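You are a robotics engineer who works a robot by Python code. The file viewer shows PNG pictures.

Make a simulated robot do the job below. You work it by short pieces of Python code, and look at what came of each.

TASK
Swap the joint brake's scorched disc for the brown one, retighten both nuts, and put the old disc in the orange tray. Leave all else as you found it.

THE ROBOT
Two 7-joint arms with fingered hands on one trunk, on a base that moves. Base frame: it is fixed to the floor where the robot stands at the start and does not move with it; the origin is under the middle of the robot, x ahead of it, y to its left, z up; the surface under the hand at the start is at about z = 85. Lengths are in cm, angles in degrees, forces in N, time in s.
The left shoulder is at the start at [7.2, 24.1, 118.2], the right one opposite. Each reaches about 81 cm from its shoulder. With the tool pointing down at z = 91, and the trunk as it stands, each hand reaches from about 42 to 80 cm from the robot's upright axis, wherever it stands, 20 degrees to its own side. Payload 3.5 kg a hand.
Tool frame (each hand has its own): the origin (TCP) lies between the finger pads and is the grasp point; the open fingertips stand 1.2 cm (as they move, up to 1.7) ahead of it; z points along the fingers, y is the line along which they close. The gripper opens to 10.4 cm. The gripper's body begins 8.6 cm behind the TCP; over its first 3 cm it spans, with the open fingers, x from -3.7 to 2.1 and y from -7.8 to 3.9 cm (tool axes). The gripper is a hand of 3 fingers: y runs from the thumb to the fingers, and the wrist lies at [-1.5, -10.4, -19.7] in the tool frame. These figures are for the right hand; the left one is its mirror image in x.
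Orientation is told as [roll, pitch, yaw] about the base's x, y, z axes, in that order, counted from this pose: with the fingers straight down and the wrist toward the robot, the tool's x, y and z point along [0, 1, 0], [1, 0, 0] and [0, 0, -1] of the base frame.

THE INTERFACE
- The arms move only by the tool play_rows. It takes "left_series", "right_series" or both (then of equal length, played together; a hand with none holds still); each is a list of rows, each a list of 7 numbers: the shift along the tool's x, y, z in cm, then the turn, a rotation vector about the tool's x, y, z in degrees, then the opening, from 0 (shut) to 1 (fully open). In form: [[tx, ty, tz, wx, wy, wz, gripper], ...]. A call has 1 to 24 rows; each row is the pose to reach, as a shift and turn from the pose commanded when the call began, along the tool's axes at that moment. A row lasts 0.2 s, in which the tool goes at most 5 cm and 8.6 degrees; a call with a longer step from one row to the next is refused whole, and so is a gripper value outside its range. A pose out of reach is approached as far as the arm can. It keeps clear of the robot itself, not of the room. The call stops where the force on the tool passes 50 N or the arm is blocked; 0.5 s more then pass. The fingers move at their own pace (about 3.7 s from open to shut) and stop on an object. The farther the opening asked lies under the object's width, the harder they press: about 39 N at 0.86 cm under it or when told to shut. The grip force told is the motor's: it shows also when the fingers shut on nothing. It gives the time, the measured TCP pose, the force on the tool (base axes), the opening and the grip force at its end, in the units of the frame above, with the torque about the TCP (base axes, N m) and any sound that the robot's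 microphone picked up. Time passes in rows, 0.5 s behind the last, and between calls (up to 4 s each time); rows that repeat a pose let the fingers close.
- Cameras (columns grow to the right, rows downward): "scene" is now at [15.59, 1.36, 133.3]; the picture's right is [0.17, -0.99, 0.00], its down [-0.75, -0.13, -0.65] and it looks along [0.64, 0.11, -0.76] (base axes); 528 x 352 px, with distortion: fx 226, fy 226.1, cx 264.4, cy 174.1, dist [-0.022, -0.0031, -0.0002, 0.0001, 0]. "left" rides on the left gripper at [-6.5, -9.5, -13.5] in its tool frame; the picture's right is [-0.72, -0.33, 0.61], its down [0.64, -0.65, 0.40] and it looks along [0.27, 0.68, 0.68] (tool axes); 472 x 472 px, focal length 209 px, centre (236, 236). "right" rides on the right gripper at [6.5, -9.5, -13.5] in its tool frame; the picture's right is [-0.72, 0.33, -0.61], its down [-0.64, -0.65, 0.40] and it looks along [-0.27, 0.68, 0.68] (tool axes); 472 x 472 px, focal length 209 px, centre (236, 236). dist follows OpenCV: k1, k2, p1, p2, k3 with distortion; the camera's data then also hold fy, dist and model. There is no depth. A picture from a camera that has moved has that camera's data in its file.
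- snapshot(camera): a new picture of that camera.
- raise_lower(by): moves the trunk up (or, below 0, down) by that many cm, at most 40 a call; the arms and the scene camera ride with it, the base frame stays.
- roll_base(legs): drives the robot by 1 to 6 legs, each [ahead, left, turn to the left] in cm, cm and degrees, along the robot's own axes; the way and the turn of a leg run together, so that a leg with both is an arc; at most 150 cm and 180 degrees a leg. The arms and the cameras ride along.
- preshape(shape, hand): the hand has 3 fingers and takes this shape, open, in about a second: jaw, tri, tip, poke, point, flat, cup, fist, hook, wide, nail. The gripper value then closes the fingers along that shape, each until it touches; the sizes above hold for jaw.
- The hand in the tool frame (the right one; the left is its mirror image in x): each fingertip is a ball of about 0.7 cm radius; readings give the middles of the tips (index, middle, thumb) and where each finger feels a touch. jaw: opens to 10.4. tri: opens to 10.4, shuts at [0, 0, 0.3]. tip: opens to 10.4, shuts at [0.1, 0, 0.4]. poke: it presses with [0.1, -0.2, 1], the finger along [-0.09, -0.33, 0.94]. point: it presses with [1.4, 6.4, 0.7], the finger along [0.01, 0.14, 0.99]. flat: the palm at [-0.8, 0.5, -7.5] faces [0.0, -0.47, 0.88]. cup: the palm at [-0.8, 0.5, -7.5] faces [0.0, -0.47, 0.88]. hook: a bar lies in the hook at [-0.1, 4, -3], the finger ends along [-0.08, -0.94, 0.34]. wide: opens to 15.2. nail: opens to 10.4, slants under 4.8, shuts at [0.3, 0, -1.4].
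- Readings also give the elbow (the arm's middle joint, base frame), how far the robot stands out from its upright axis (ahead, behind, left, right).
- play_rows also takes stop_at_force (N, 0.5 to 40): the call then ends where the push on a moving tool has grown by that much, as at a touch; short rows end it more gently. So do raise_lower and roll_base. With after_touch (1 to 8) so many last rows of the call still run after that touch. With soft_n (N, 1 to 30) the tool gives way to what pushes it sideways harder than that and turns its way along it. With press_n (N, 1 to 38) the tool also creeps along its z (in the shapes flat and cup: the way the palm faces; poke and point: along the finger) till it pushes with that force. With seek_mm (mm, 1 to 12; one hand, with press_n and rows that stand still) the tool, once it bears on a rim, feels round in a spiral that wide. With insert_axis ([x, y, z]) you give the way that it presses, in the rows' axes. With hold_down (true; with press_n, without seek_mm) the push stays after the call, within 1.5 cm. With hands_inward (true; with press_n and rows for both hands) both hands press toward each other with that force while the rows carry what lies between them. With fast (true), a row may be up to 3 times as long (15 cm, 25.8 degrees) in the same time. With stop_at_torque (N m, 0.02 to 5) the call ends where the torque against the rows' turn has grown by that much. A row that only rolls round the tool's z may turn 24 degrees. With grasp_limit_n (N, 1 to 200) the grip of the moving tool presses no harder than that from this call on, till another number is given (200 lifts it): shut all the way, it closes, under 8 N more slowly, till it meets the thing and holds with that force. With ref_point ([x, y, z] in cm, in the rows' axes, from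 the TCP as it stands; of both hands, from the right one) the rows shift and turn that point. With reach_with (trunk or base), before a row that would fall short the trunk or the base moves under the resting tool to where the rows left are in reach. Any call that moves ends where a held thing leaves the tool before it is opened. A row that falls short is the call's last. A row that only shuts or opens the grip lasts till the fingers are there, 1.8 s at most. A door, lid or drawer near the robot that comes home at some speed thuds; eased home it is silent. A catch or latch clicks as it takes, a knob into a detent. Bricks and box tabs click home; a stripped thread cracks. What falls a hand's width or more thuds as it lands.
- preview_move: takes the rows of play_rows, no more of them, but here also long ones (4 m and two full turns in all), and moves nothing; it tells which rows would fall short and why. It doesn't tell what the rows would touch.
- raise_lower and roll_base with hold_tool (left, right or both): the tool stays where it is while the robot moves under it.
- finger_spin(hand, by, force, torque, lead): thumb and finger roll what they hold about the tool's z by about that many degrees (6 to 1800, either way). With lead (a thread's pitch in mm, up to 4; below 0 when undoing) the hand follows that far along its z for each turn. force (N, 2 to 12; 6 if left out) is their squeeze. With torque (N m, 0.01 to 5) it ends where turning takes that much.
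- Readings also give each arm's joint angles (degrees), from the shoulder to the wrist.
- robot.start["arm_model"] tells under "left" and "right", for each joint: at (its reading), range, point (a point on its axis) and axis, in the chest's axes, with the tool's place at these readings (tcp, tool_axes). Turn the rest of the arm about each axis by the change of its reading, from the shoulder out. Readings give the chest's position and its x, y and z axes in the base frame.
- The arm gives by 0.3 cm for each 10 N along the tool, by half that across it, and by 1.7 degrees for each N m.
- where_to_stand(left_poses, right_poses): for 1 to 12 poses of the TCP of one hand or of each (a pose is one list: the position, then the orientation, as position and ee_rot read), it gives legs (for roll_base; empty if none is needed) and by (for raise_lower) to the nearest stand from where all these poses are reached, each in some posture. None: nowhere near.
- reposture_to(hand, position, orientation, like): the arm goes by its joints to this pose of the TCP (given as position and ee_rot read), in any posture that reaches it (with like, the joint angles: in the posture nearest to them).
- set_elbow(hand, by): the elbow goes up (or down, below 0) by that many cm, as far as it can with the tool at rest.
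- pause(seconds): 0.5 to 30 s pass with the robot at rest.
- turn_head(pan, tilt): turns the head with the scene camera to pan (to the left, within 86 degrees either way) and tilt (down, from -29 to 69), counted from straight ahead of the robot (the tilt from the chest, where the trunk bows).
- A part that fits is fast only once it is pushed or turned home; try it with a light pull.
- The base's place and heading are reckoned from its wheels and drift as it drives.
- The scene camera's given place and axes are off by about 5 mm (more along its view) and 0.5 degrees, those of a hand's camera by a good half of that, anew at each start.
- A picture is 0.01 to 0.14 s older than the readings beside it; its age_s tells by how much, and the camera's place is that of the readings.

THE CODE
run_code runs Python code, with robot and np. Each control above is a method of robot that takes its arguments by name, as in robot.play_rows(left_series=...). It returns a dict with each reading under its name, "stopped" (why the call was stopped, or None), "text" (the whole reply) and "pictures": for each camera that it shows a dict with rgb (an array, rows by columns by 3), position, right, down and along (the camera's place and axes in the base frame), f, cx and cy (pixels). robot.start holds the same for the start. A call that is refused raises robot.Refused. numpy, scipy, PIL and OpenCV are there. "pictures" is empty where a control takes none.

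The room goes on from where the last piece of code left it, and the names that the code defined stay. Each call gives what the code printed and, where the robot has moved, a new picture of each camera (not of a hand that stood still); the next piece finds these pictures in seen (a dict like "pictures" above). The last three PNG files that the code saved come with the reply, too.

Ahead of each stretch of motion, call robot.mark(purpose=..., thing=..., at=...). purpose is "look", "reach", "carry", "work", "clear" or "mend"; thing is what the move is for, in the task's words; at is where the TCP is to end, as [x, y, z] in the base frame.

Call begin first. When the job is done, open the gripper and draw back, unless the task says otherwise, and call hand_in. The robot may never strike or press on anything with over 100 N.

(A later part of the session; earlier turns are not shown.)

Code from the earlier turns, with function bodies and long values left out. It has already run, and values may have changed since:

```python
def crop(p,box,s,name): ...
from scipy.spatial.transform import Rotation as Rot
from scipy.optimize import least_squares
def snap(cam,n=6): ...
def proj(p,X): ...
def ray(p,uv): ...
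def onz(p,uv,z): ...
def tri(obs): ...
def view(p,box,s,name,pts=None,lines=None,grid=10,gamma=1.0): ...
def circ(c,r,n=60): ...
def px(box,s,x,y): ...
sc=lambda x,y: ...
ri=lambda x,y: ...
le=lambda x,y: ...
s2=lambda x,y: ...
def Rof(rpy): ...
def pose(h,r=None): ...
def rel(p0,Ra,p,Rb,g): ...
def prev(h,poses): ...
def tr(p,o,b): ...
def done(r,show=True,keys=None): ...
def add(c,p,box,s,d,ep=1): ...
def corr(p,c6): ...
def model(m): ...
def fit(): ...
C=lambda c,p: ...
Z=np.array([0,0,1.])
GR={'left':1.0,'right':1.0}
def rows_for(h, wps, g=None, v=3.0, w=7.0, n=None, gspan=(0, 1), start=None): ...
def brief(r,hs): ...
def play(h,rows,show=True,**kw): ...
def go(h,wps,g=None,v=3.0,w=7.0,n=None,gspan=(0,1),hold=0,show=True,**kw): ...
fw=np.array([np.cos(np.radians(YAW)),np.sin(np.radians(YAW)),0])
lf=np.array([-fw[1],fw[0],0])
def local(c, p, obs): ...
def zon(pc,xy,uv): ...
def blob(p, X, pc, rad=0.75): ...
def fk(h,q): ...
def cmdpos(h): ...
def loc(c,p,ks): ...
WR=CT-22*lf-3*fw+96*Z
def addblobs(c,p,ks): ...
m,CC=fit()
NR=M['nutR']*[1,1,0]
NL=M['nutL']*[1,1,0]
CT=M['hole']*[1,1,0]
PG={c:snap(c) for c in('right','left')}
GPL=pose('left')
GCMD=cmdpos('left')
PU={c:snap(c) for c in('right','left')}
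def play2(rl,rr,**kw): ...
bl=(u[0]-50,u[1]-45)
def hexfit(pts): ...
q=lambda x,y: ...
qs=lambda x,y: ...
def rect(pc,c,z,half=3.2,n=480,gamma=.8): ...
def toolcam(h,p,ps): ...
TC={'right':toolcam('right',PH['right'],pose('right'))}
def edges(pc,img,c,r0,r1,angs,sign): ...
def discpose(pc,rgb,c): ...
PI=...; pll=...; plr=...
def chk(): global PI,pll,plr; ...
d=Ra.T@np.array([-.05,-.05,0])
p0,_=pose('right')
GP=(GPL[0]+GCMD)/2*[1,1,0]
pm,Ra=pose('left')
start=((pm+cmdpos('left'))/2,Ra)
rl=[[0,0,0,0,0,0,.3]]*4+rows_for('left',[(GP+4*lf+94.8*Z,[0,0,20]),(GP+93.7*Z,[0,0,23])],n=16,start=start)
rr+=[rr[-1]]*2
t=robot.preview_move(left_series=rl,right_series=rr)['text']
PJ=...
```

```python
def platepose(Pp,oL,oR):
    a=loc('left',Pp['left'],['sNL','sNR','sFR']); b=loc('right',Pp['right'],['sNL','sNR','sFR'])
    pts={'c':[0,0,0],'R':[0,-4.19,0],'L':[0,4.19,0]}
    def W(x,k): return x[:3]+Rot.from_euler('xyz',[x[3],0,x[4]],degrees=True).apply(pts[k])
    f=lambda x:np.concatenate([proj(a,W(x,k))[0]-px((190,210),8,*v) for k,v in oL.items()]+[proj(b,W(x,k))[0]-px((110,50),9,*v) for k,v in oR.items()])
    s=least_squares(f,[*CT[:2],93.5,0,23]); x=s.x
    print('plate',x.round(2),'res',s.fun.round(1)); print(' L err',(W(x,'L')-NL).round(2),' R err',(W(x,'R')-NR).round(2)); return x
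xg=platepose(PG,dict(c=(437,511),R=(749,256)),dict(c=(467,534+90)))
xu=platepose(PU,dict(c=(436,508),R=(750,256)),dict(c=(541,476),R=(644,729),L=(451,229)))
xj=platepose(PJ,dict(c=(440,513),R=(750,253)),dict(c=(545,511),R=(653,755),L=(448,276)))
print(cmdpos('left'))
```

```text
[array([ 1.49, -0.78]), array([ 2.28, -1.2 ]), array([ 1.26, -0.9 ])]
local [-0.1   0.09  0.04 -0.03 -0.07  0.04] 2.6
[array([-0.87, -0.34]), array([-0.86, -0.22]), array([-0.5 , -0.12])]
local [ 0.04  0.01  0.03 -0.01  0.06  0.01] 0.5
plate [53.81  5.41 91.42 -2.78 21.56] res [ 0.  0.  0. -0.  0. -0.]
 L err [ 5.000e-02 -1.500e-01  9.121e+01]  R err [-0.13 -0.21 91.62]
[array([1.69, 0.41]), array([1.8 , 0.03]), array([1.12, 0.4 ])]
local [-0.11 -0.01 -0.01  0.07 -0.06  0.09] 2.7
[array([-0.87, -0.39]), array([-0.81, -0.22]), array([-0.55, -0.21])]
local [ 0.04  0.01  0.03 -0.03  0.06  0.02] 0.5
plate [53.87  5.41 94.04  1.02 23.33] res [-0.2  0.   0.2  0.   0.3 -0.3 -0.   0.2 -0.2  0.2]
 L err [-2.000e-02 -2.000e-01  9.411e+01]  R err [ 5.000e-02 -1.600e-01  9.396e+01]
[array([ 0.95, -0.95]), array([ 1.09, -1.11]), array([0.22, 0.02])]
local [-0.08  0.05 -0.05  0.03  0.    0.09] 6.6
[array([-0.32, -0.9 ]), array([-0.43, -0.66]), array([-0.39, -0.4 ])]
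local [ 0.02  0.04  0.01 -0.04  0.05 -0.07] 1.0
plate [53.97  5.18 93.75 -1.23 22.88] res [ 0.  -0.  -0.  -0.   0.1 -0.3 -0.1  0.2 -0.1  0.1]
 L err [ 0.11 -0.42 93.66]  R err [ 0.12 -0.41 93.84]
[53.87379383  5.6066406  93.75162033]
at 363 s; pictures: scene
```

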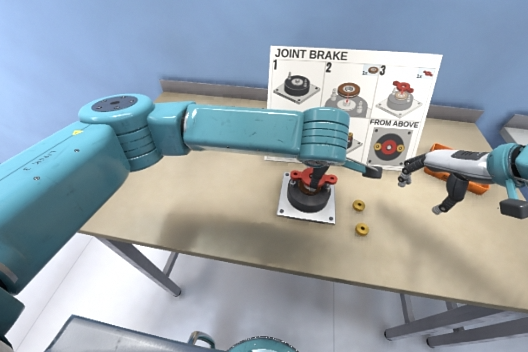

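```python
p0,Ra=pose('left'); d=Ra.T@np.array([-.09,.17,0])
rows=[[float(d[0]),float(d[1]),float(z),0,0,-.2,.3] for z in (.15,.35,.55,.75,.95,1.15,1.4,1.65,1.9,2.15,2.35,2.5)]
r=play('left',rows,stop_at_force=3)
PK={c:snap(c) for c in('right','left')}
view(PK['left'],(190,210,320,340),8,'a.png',gamma=.7)
view(PK['right'],(110,50,220,170),9,'b.png',gamma=.7)
```

```text
time: 365.4
left_position: [53.72, 5.82, 91.21]
left_ee_rot: [0.2, 0.2, 23.1]
left_ft_force: [1.4, 0.3, 0.1]
left_moment: [-0.03, 0.0, 0.02]
left_opening: 4.73
left_finger_force: 13.9
left_shape: tri
left_fingertips: [[-0.91, 3.11, 0.39], [0.99, 3.06, 0.37], [0.0, -3.38, 0.32]]
left_touch: [[-0.95, 2.64, 0.39], [0.74, 2.59, 0.4], [-0.09, -2.89, 0.35]]
left_joint angles: [84.2, 9.1, -89.3, 99.0, 39.2, -90.5, 89.3]
left_elbow: [30.13, 27.33, 111.66]
left joints allow a turn about the tool's z of: [150.0, -90.0]
--
at 365 s; pictures: scene, left, a.png, b.png
```

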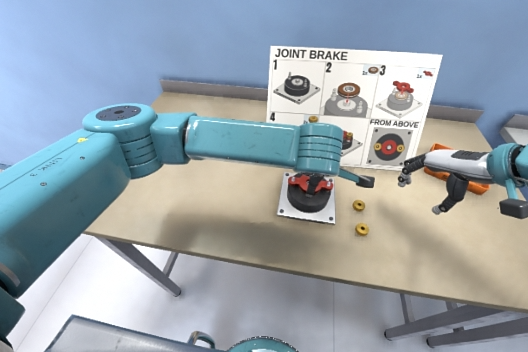

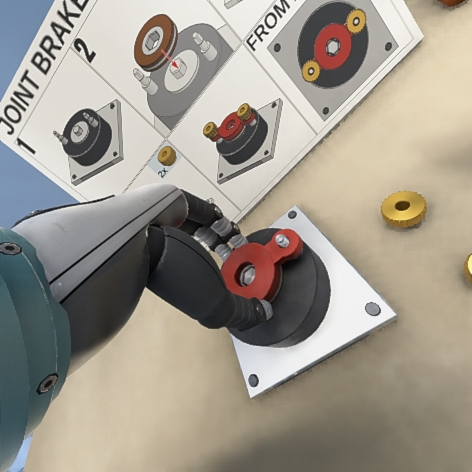

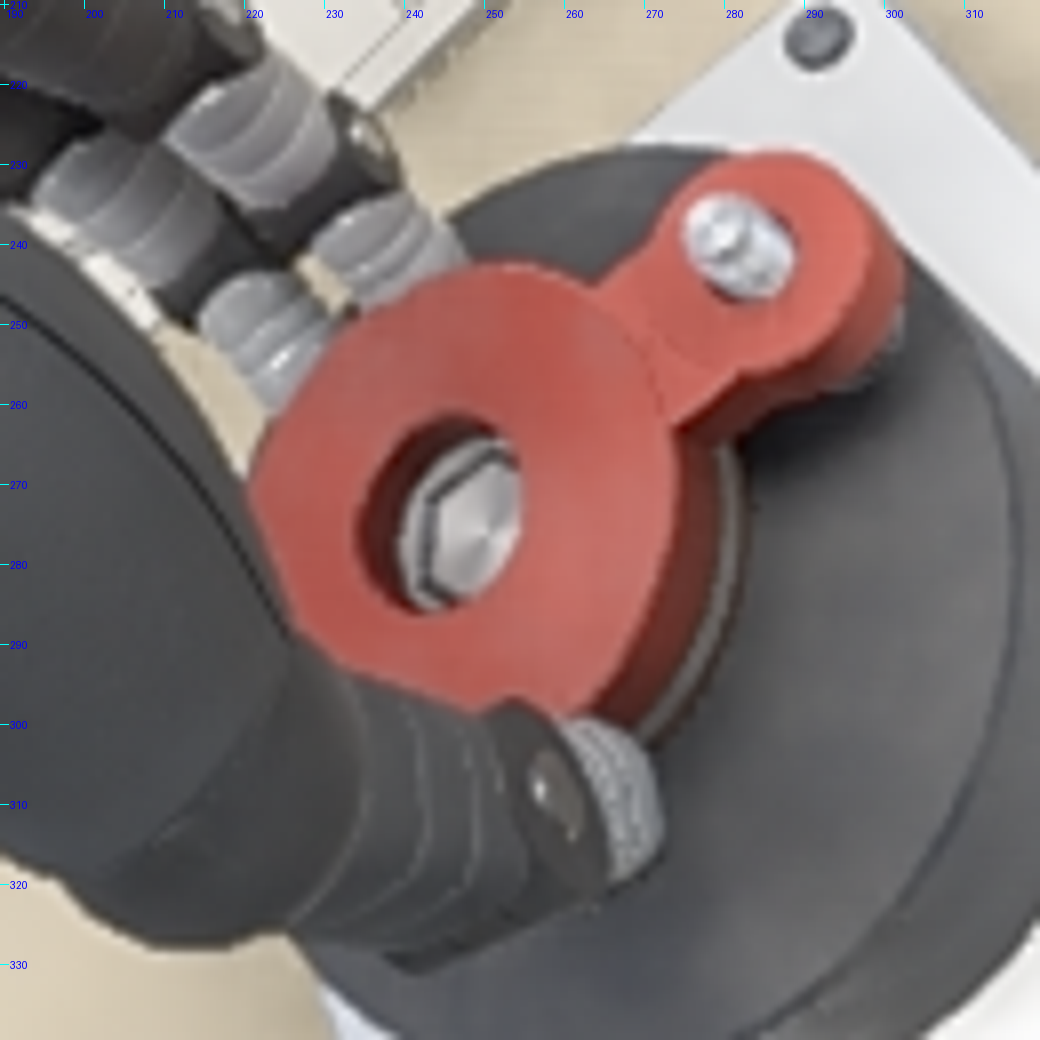

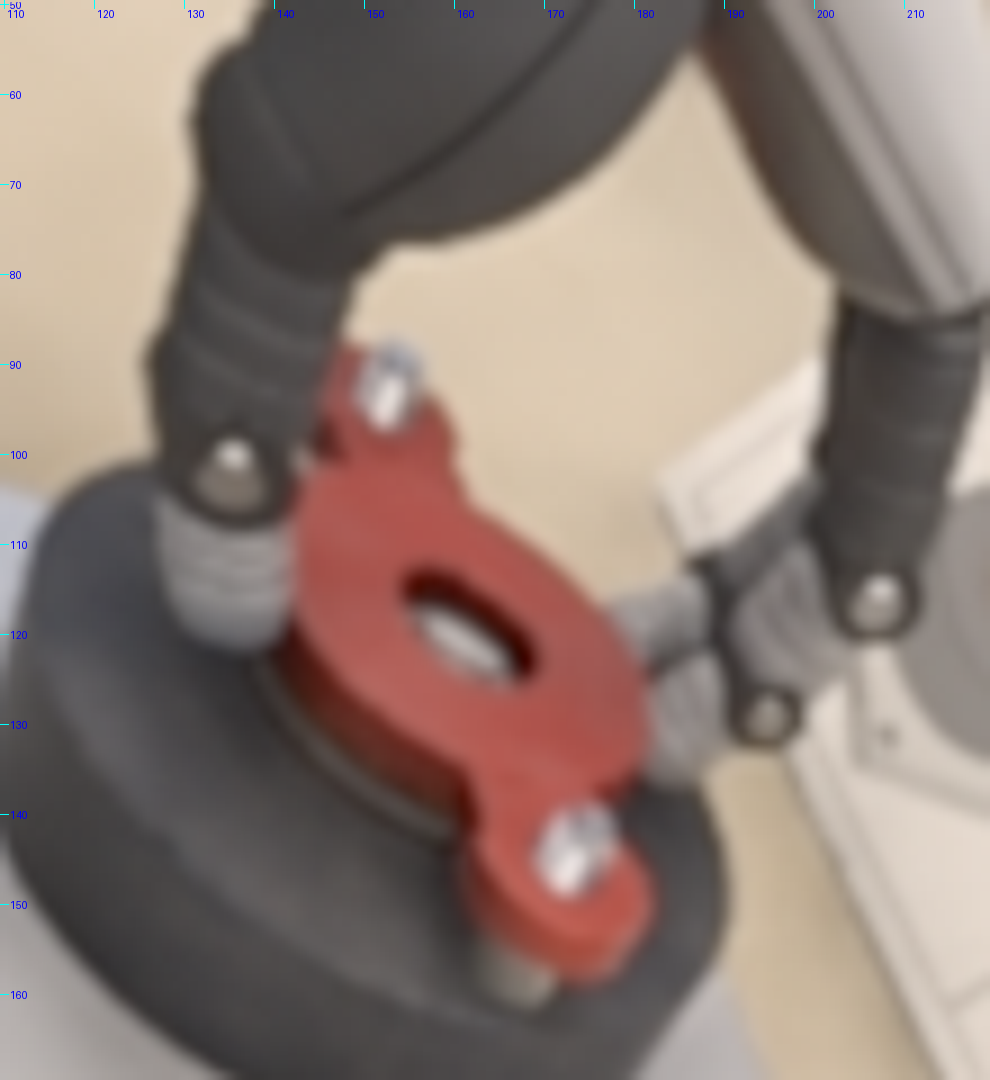

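```python
robot.mark(purpose='work',thing='red pressure plate (seat it)',at=list(CT+91.2*Z))
r=play('left',[[0,0,0,0,0,0,.3]]*3,press_n=3.5)
WL2=CT+29*lf-1*fw+95*Z
robot.mark(purpose='clear',thing='red pressure plate',at=list(WL2))
r=play('left',[[0,0,-.1,0,0,0,0.62]]*2,show=False)
p0,_=pose('left')
r=go('left',[(p0+3.2*Z,[0,0,23]),(p0+4.3*Z+4*lf,[0,0,19]),(WL2,[0,0,-20])],v=2.8,show=False)
PM={c:snap(c) for c in('right','left','scene')}
a=loc('right',PM['right'],['sNL','sNR','sFR']); b=loc('left',PK['left'],['sNL','sNR','sFR']); c_=loc('scene',PM['scene'],['sNL','sNR','sFR','sFL'])
view(a,(75,80,210,255),7,'a.png',gamma=.8)
view(plr,(230,330,330,472),7,'b.png',gamma=.8)
view(b,(370,175,472,295),9,'c.png',gamma=.8)
```

```text
time: 366.3
left_position: [53.72, 5.8, 91.17]
left_ee_rot: [0.1, 0.1, 23.2]
left_ft_force: [0.0, -0.1, 3.3]
left_mean force: [-0.15, 0.11, 2.1]
left_moment: [-0.04, 0.04, 0.02]
left_opening: 4.74
left_finger_force: 14.2
left_shape: tri
left_fingertips: [[-0.91, 3.11, 0.39], [0.99, 3.06, 0.37], [0.0, -3.38, 0.32]]
left_touch: [[-0.9, 2.59, 0.44], [0.7, 2.69, 0.34], [0.05, -2.95, 0.35]]
left_joint angles: [84.1, 9.1, -89.3, 98.9, 39.1, -90.5, 89.3]
left_elbow: [30.03, 27.4, 111.26]
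left joints allow a turn about the tool's z of: [150.0, -90.0]
--
[array([-0.45, -0.72]), array([-0.49, -0.62]), array([-0.23, -0.18])]
local [ 0.01  0.03  0.04 -0.01  0.04 -0.05] 0.9
[array([ 0.36, -0.73]), array([ 0.35, -0.61]), array([ 0.37, -0.27])]
local [-0.03  0.03 -0.03 -0.03 -0.03 -0.01] 0.5
[array([0.07, 0.01]), array([-0.02,  0.09]), array([-0.  ,  0.14]), array([-0.02,  0.05])]
local [-0.   -0.   -0.    0.01 -0.   -0.01] 0.2
at 372 s; pictures: scene, left, a.png, b.png, c.png
```

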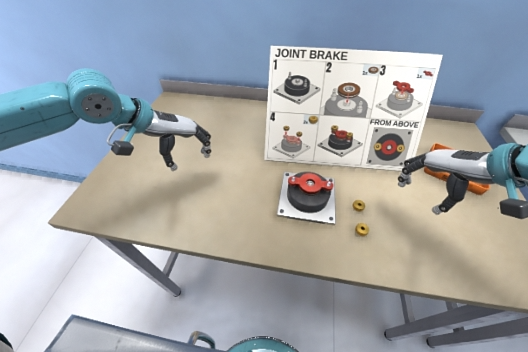

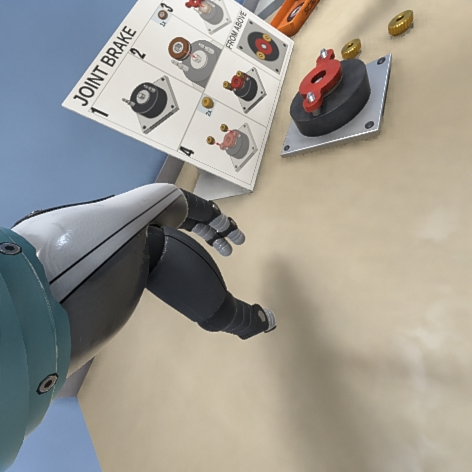

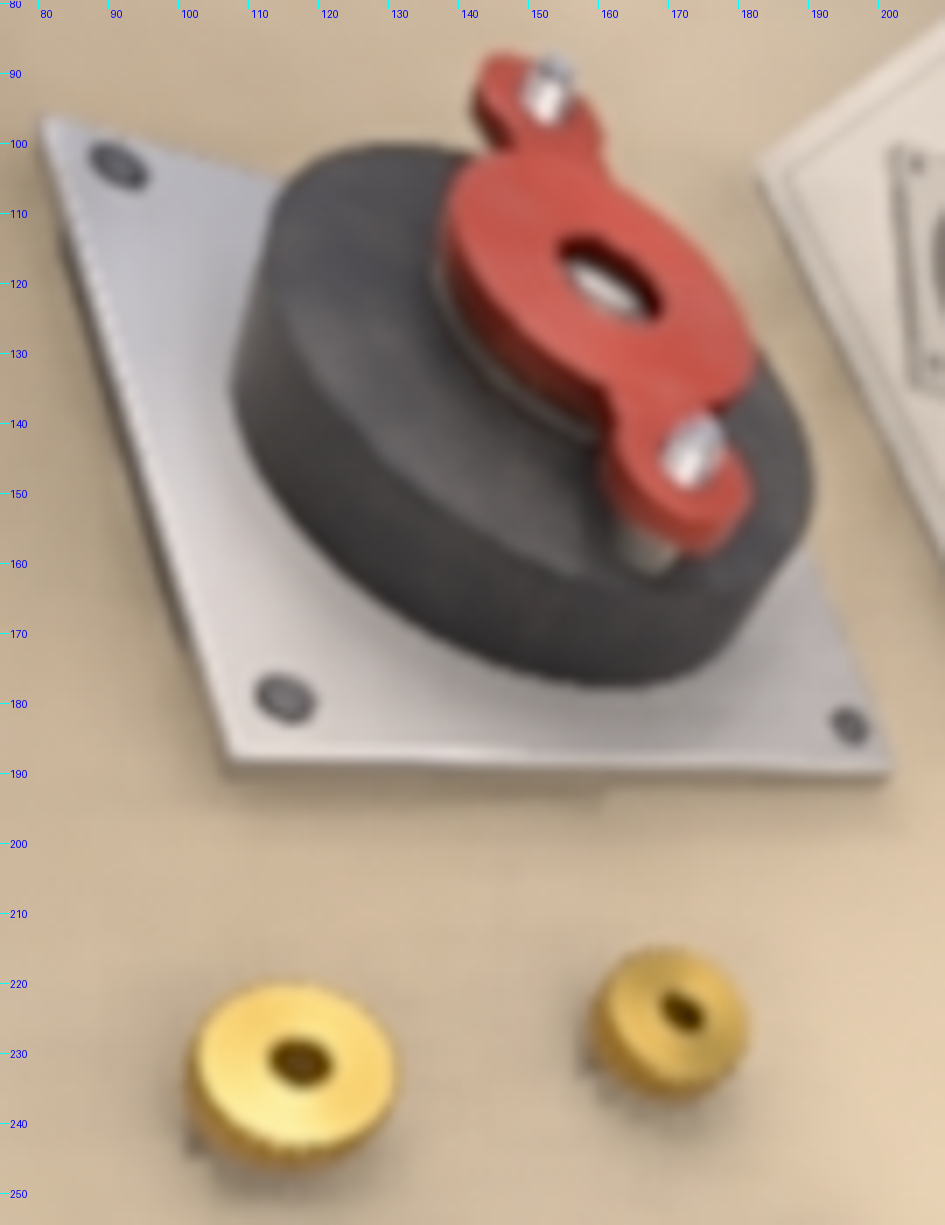

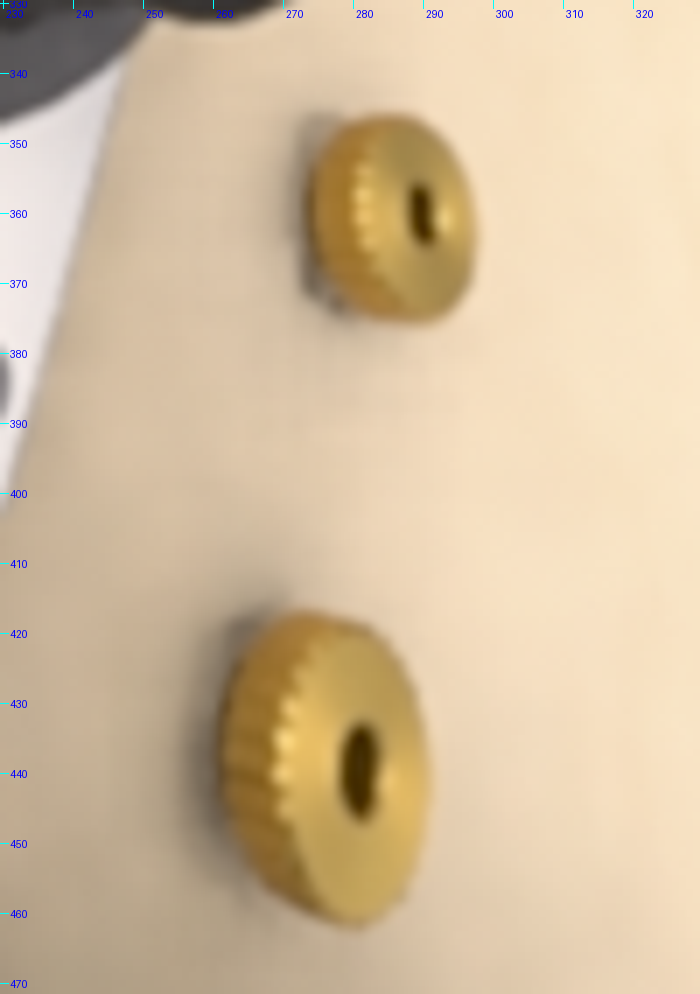

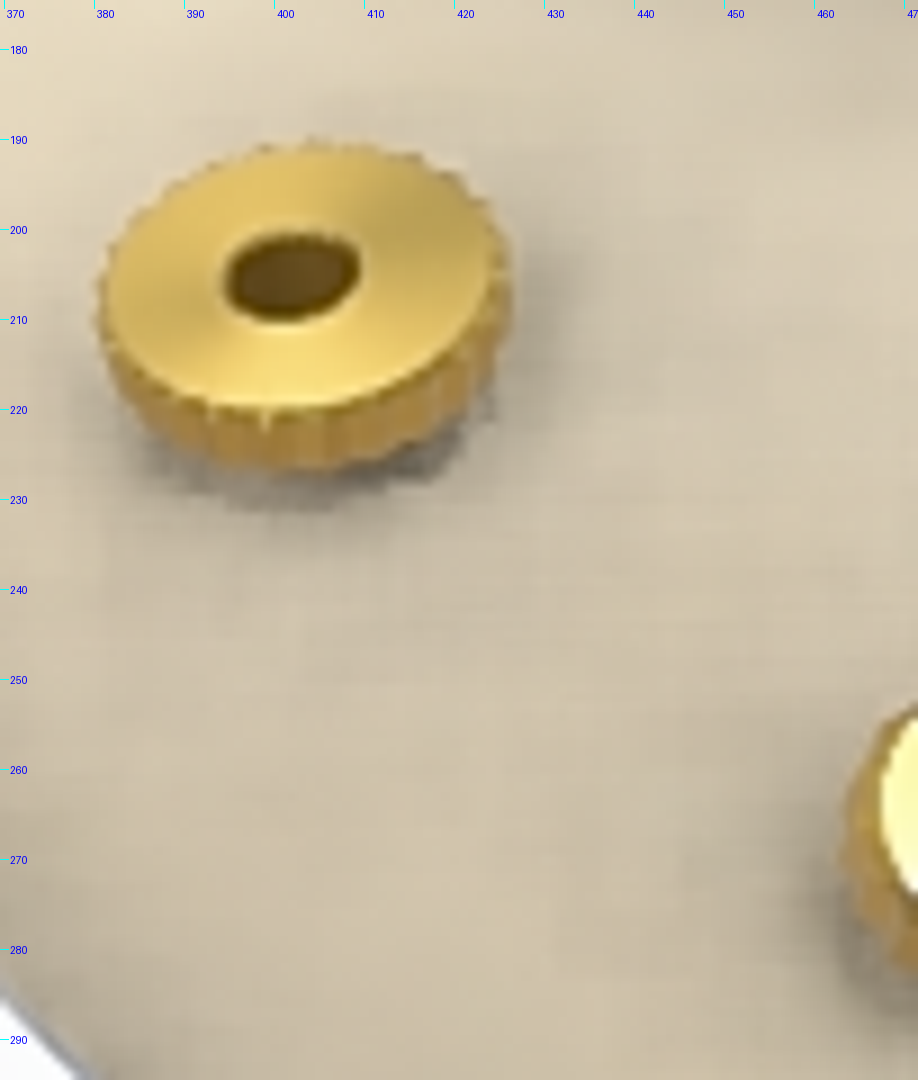

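```python
N1,e1=tri([(a,px((75,80),7,683,1012)),(plr,px((230,330),7,422,215)),(b,px((370,175),9,292,276))])
N2,e2=tri([(a,px((75,80),7,300,1062)),(plr,px((230,330),7,360,772))])
print(N1,e1,N2,e2)
for y in (60,90,120,150):
    print(y,prev('right',[(N2+3*Z,[0,0,60]),(N2,[0,0,60]),(N2+8*Z,[0,0,70]),(NL+96*Z,[0,0,y]),(NL+93*Z,[0,0,y])]).split('\n')[0])
```

```text
[57.900289   -6.50037117 86.57431144] [array([-0.,  0.]), array([0. , 0.1]), array([-0.2,  0. ])] [51.92575304 -9.15858457 86.60630798] [array([-0., -0.]), array([-0. , -0.1])]
60 every row is in reach
90 every row is in reach
120 every row is in reach
150 every row is in reach
at 372 s; pictures: scene
```

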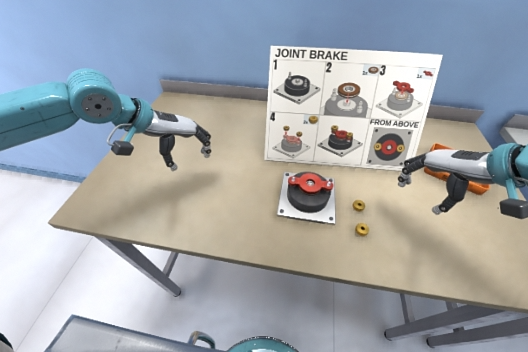

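```python
ydir=lambda y:np.array([np.cos(np.radians(y)),np.sin(np.radians(y)),0])
T=N2*[1,1,0]+.1*ydir(75)
robot.mark(purpose='reach',thing='left nut (on the bench)',at=list(T+86.35*Z))
r=done(robot.preshape(shape='tip',hand='right'),False); GR['right']=1.0
pm,Ra=pose('right'); start=(cmdpos('right'),Ra)
rows=rows_for('right',[(T+[1,-.8,91],[0,0,72]),(T+88.6*Z,[0,0,75])],g=.38,n=12,start=start)
r=play('right',rows)
PN=snap('right'); pc=C('right',PN)
view(pc,(170,230,270,330),9,'a.png',gamma=.7,lines=[circ(N2,1.4),circ(N2,.42)])
print(T,cmdpos('right'))
```

```text
time: 375.4
right_position: [52.02, -9.17, 88.56]
right_ee_rot: [0.1, 0.6, 75.0]
right_ft_force: [-0.5, 0.3, -0.2]
right_moment: [0.0, 0.01, -0.02]
right_opening: 4.13
right_finger_force: 1.5
right_shape: tip
right_fingertips: [[-0.04, 2.7, 0.38], [-0.89, -0.4, -4.73], [-0.02, -2.89, 0.26]]
right_joint angles: [60.5, 59.3, -67.7, 125.4, 61.6, -55.9, 12.3]
right_elbow: [45.84, -46.93, 108.63]
right joints allow a turn about the tool's z of: [130.0, -200.0]
--
[51.95163494 -9.06199199  0.        ] [51.89701564 -9.06738476 88.5590395 ]
at 375 s; pictures: scene, right, a.png
```

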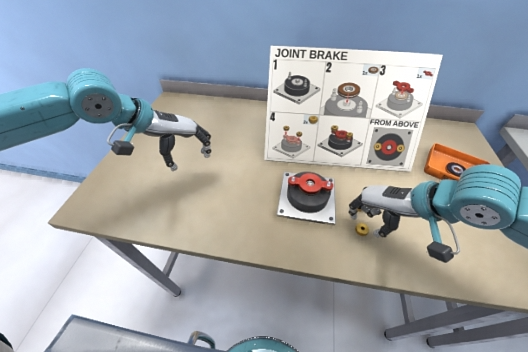

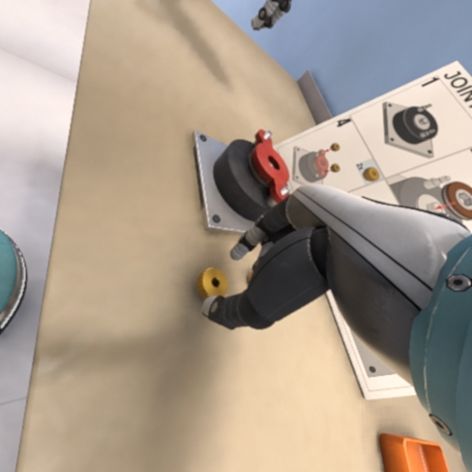

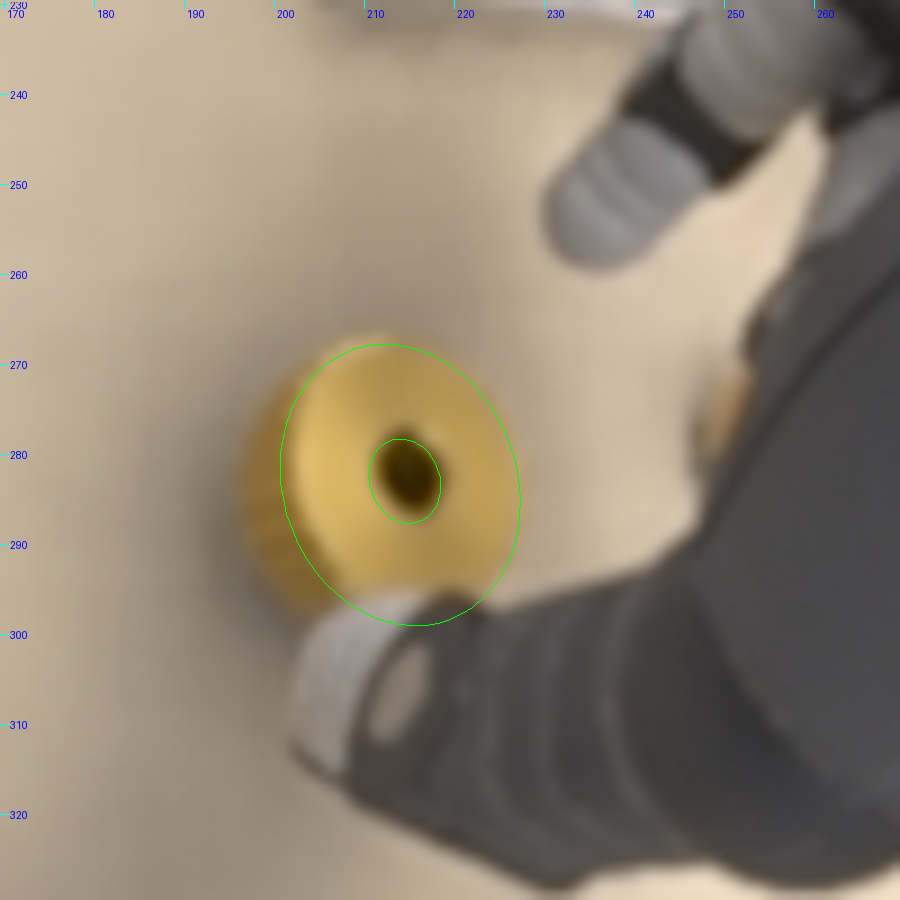

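```python
nom={'position':np.array([6.5,-9.5,-13.5]),'f':209.2,'cx':236.,'cy':236.}
p0,Ra=pose('right')
for k in('right','down','along'): nom[k]=Ra.T@PN[k]
TC['right']=corr(nom,CC['right']); print(TC['right']['position'])
e=onz(TC['right'],px((170,230),9,411,472),p0[2]-86.6); print('nut in tool',e)
tgt=p0+Ra@e+.12*ydir(75); tgt[2]=86.37
rows=rows_for('right',[(tgt,[0,0.3,75])],g=.33,n=4)
r=play('right',rows,stop_at_force=4)
PN=snap('right',3); view(PN,(180,225,280,325),9,'b.png',gamma=.7)
r=play('right',[[0,0,0,0,0,0,0.13]]*2,grasp_limit_n=10)
PN=snap('right'); q=dict(TC['right']); q['rgb']=PN['rgb']
top=np.array([0,-.12,-.23]); view(q,(180,225,280,325),9,'a.png',gamma=.7,lines=[circ(top,1.4),circ(top,.42),circ(top+1.1*Z,1.4)])
```

```text
[  6.4241119   -9.5478897  -13.68393012]
nut in tool [ 0.02461212 -0.02295825  1.96      ]
time: 376.7
right_position: [51.88, -8.84, 86.46]
right_ee_rot: [0.1, -0.3, 75.1]
right_ft_force: [-0.2, 0.6, 0.3]
right_moment: [-0.04, -0.02, -0.03]
right_opening: 3.48
right_finger_force: 0.1
right_shape: tip
right_fingertips: [[0.13, 2.47, 0.49], [-0.88, -0.29, -4.64], [-0.04, -2.63, 0.28]]
right_joint angles: [57.5, 58.9, -68.8, 123.9, 58.4, -52.5, 12.0]
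right_elbow: [45.15, -46.93, 107.62]
right joints allow a turn about the tool's z of: [80.0, -200.0]
--
time: 378.0
right_position: [51.89, -8.86, 86.45]
right_ee_rot: [0.1, -0.3, 75.1]
right_ft_force: [0.7, -0.2, 0.1]
right_mean force: [-0.31, -0.13, -0.1]
right_moment: [-0.05, 0.04, -0.01]
right_opening: 2.7
right_finger_force: 8.7
right_shape: tip
right_fingertips: [[0.03, 1.94, 0.44], [-0.92, -0.31, -5.52], [0.03, -2.07, 0.17]]
right_touch: [[-0.03, 1.41, 0.48], -, [-0.12, -1.41, 0.3]]
right_joint angles: [57.4, 58.9, -68.8, 123.9, 58.4, -52.5, 12.0]
right_elbow: [45.15, -46.93, 107.62]
right joints allow a turn about the tool's z of: [80.0, -200.0]
--
at 378 s; pictures: scene, right, b.png, a.png
```

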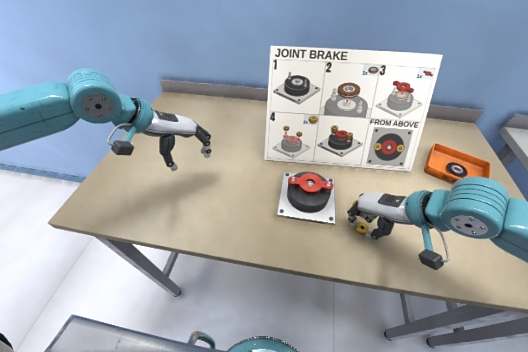

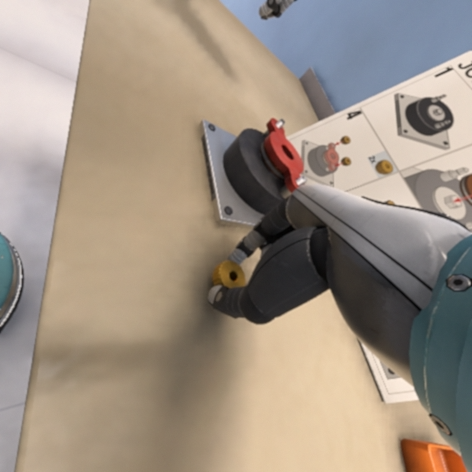

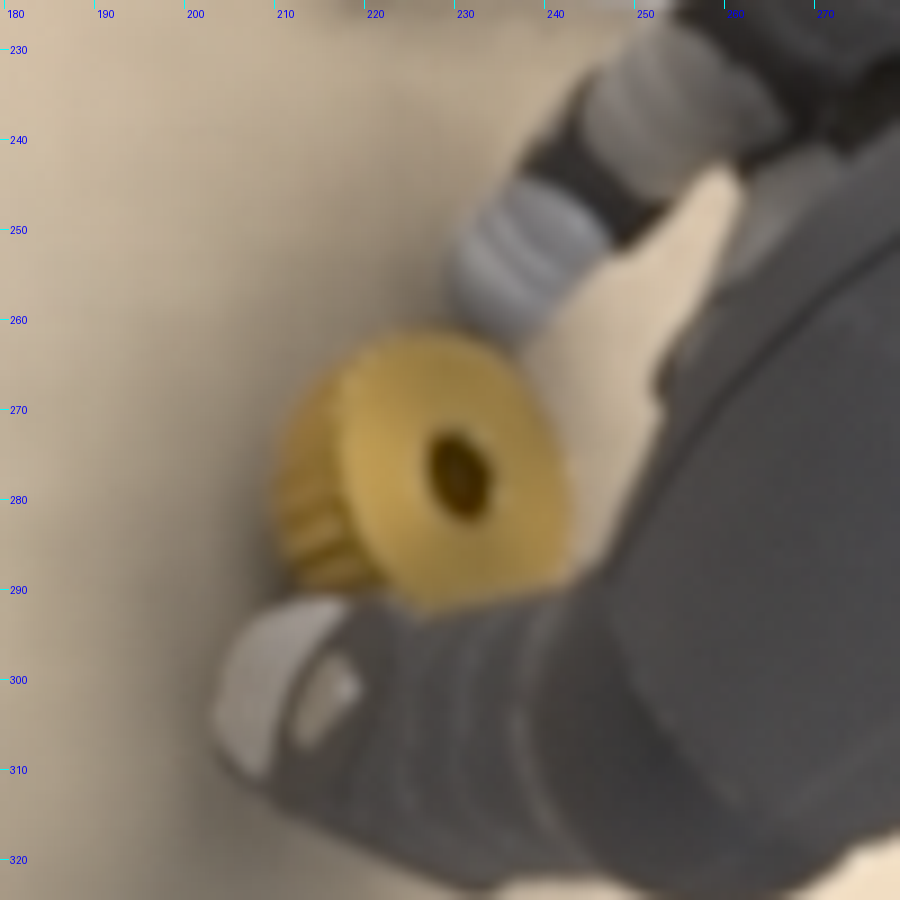

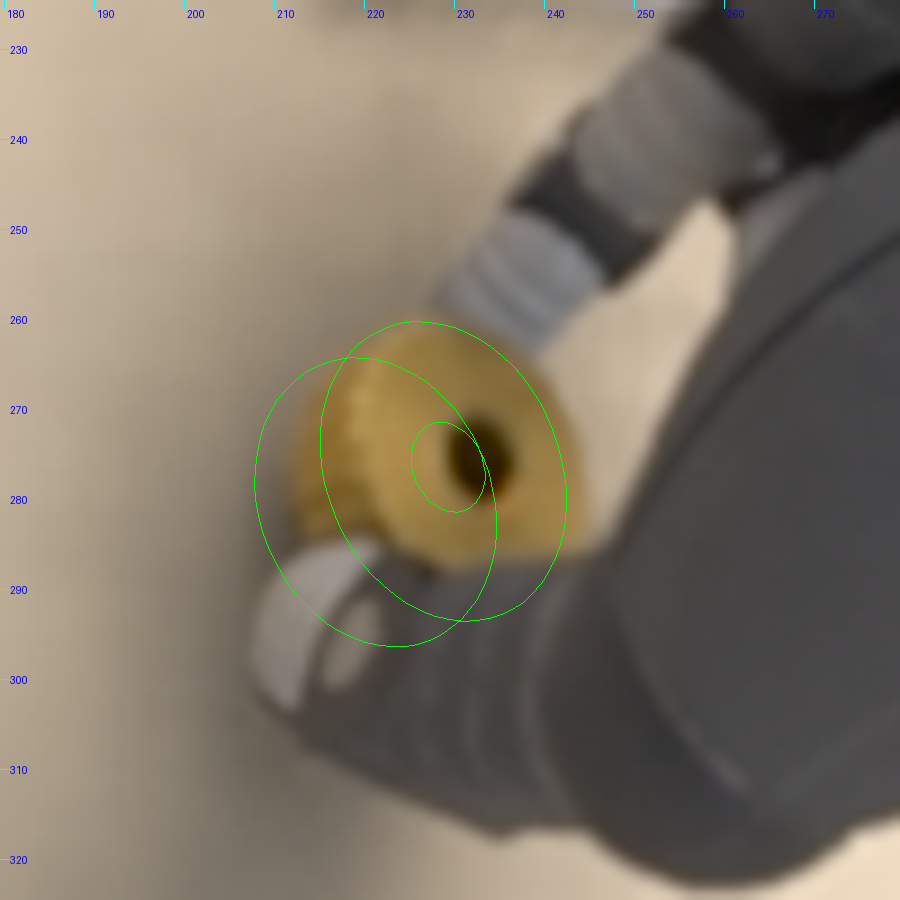

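```python
e=onz(TC['right'],px((180,225),9,480,461),-.17); print('nut in tool',e)
YN=140; Rn=Rof([0,0,YN]); T=NL-(Rn@e)*[1,1,0]
robot.mark(purpose='carry',thing='left nut (onto its stud)',at=list(T+93.2*Z))
p0,Ra=pose('right'); start=((p0+cmdpos('right'))/2,Ra)
rows=rows_for('right',[(p0+3*Z,[0,0,78]),(p0+[0,3,8],[0,0,95]),(T+[0,-3,95.8],[0,0,132]),(T+94.4*Z,[0,0,YN])],n=20,v=2,start=start)
t=robot.preview_move(right_series=rows)['text']; print(t)
if 'every row' in t:
    r=play('right',rows)
    PQ={c:snap(c) for c in('right','left','scene')}
    view(PQ['right'],(180,225,280,325),9,'a.png',gamma=.7)
    view(PQ['left'],(270,45,360,135),10,'b.png',gamma=.7)
    view(PQ['scene'],(265,145,335,205),14,'c.png',gamma=.7)
```

```text
nut in tool [-0.30110716  0.19476512 -0.17      ]
every row is in reach
right fingertips at the last pose, as now bent (base frame): [[50.8, 10.3, 93.9], [53.0, 9.6, 99.8], [53.7, 7.8, 94.1]]
time: 382.4
right_position: [52.14, 9.14, 94.29]
right_ee_rot: [0.2, -0.1, 139.6]
right_ft_force: [0.7, -0.7, 0.3]
right_moment: [-0.03, 0.01, -0.01]
right_opening: 2.4
right_finger_force: 9.8
right_shape: tip
right_fingertips: [[0.06, 1.78, 0.4], [-0.86, -0.2, -5.92], [0.05, -1.97, 0.31]]
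right_touch: [[-0.15, 1.44, 0.43], -, [-0.06, -1.47, 0.28]]
right_joint angles: [80.7, 12.3, -68.3, 67.8, 101.0, -83.8, -65.3]
right_elbow: [50.66, -22.43, 110.66]
right joints allow a turn about the tool's z of: [230.0, -50.0]
--
at 382 s; pictures: scene, right, a.png, b.png, c.png
```

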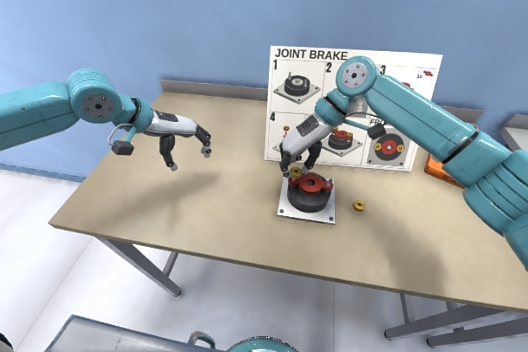

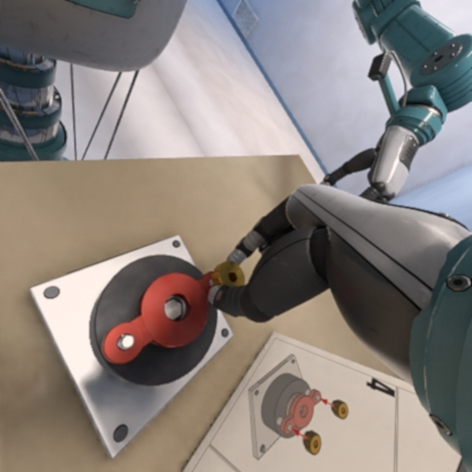

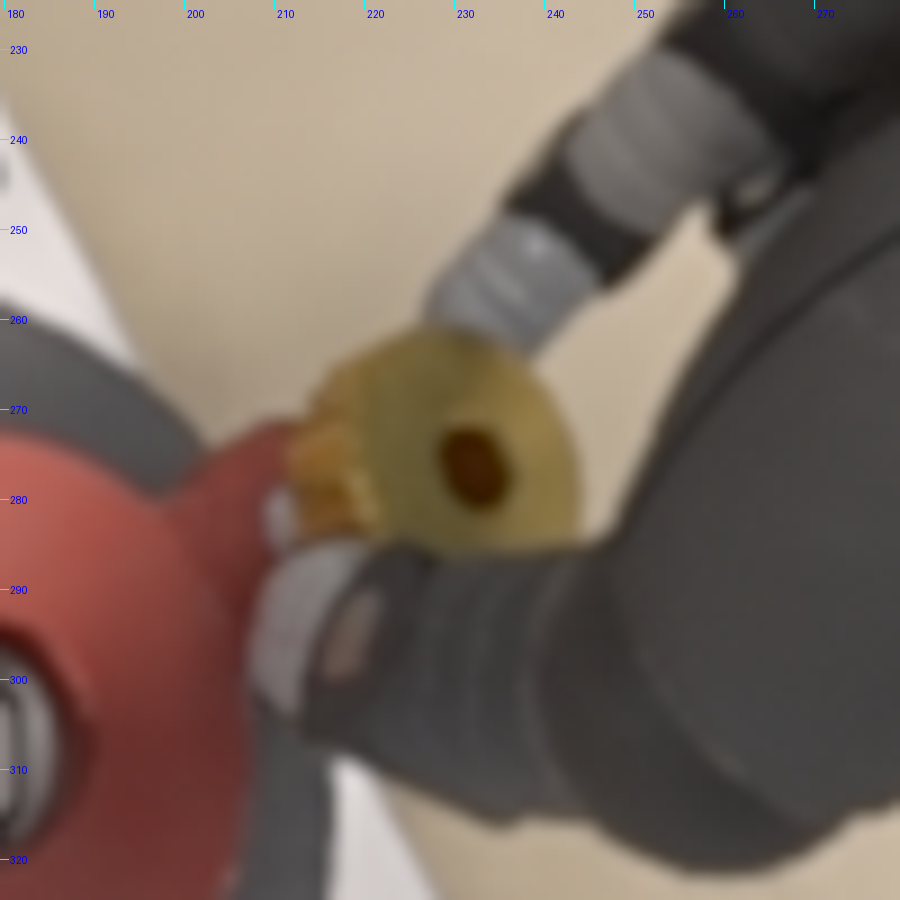

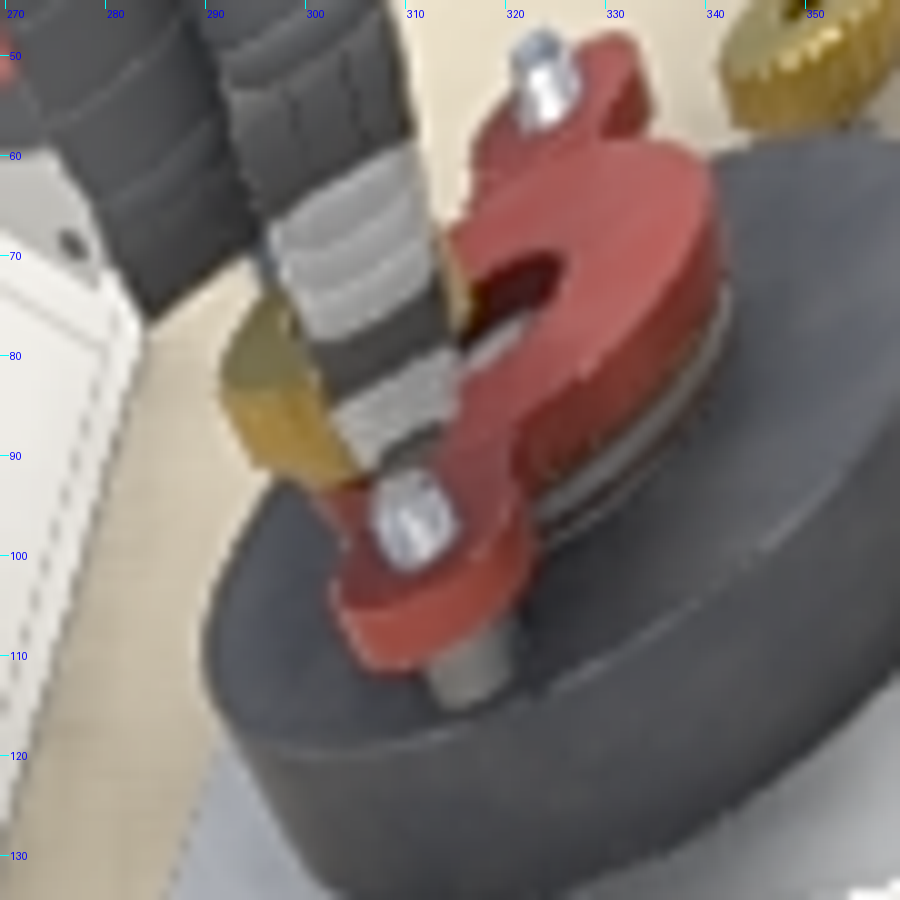

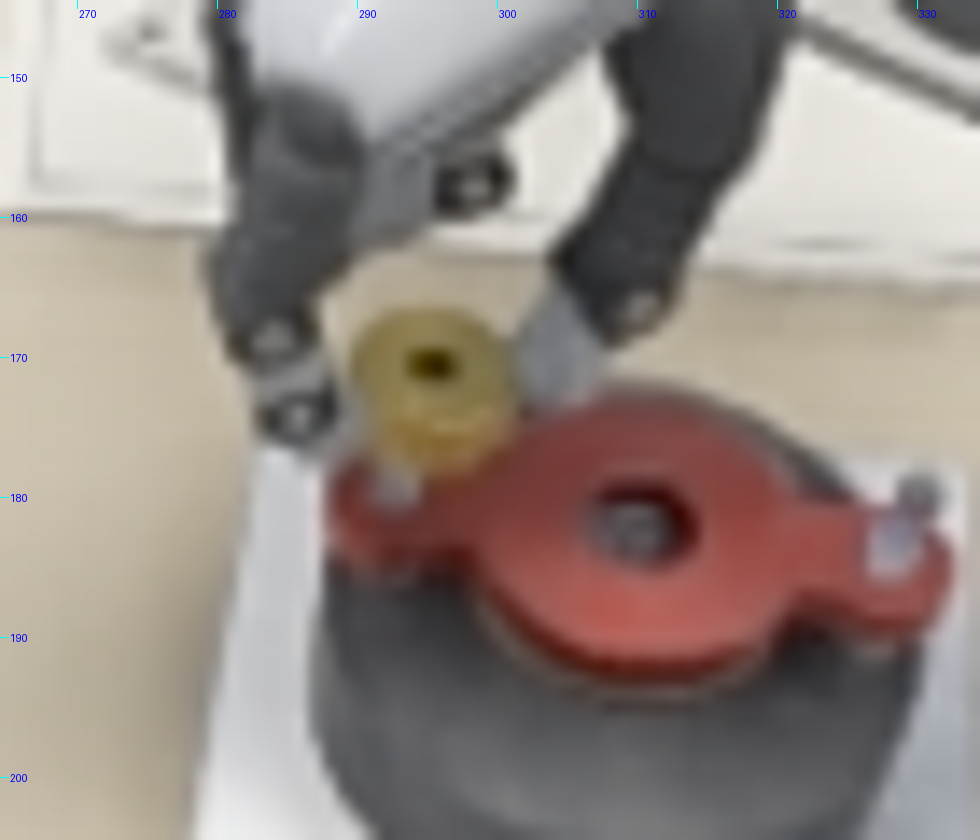

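```python
def nutlines(top,ax=Z):
    ax=np.array(ax,float); ax/=np.linalg.norm(ax); u_=np.cross(ax,[0,1,0]); u_/=np.linalg.norm(u_); v_=np.cross(ax,u_); t=np.linspace(0,6.284,50)[:,None]
    c=lambda h,r: top-h*ax+r*(np.cos(t)*u_+np.sin(t)*v_)
    return [c(0,.42),c(0,1.38),c(1.15,1.38)]
a=loc('right',PQ['right'],['sNL','sNR','sFR','sFL']); b=loc('left',PQ['left'],['sNL','sNR','sFL']); c_=loc('scene',PQ['scene'],['sNL','sNR','sFR'])
X,e=tri([(a,px((180,225),9,475,469)),(c_,px((265,145),14,433,364))]); print(X,e,'err',X-NL)
p0,Ra=pose('right'); print('in tool',Ra.T@(X-p0),cmdpos('right'))
view(a,(195,240,265,310),13,'a.png',gamma=.6,lines=nutlines(X)); view(b,(275,55,335,115),14,'b.png',gamma=.7,lines=nutlines(X)); view(c_,(275,155,315,190),22,'c.png',gamma=.7,lines=nutlines(X))
```

```text
[array([ 0.83, -0.11]), array([ 1.44, -0.55]), array([ 1.23, -0.42]), array([0.59, 0.05])]
local [-0.07  0.02 -0.02  0.04 -0.05 -0.05] 1.8
[array([-0.42, -0.27]), array([-0.69,  0.25]), array([-0.11, -0.25])]
local [-0.02  0.06 -0.05  0.03  0.05  0.03] 1.9
[array([0.11, 0.08]), array([0.01, 0.07]), array([-0.72,  1.39])]
local [-0.02 -0.01 -0.07  0.11  0.05 -0.04] 17.3
[52.52538863  9.1853628  94.56842039] [array([0.4, 0. ]), array([0.1, 0.1])] err [ 0.2967387  -0.27495863 94.56842039]
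in tool [-0.28334834 -0.26360133 -0.27987166] [52.22457507  9.07399798 94.29497112]
at 382 s; pictures: scene, a.png, b.png, c.png
```

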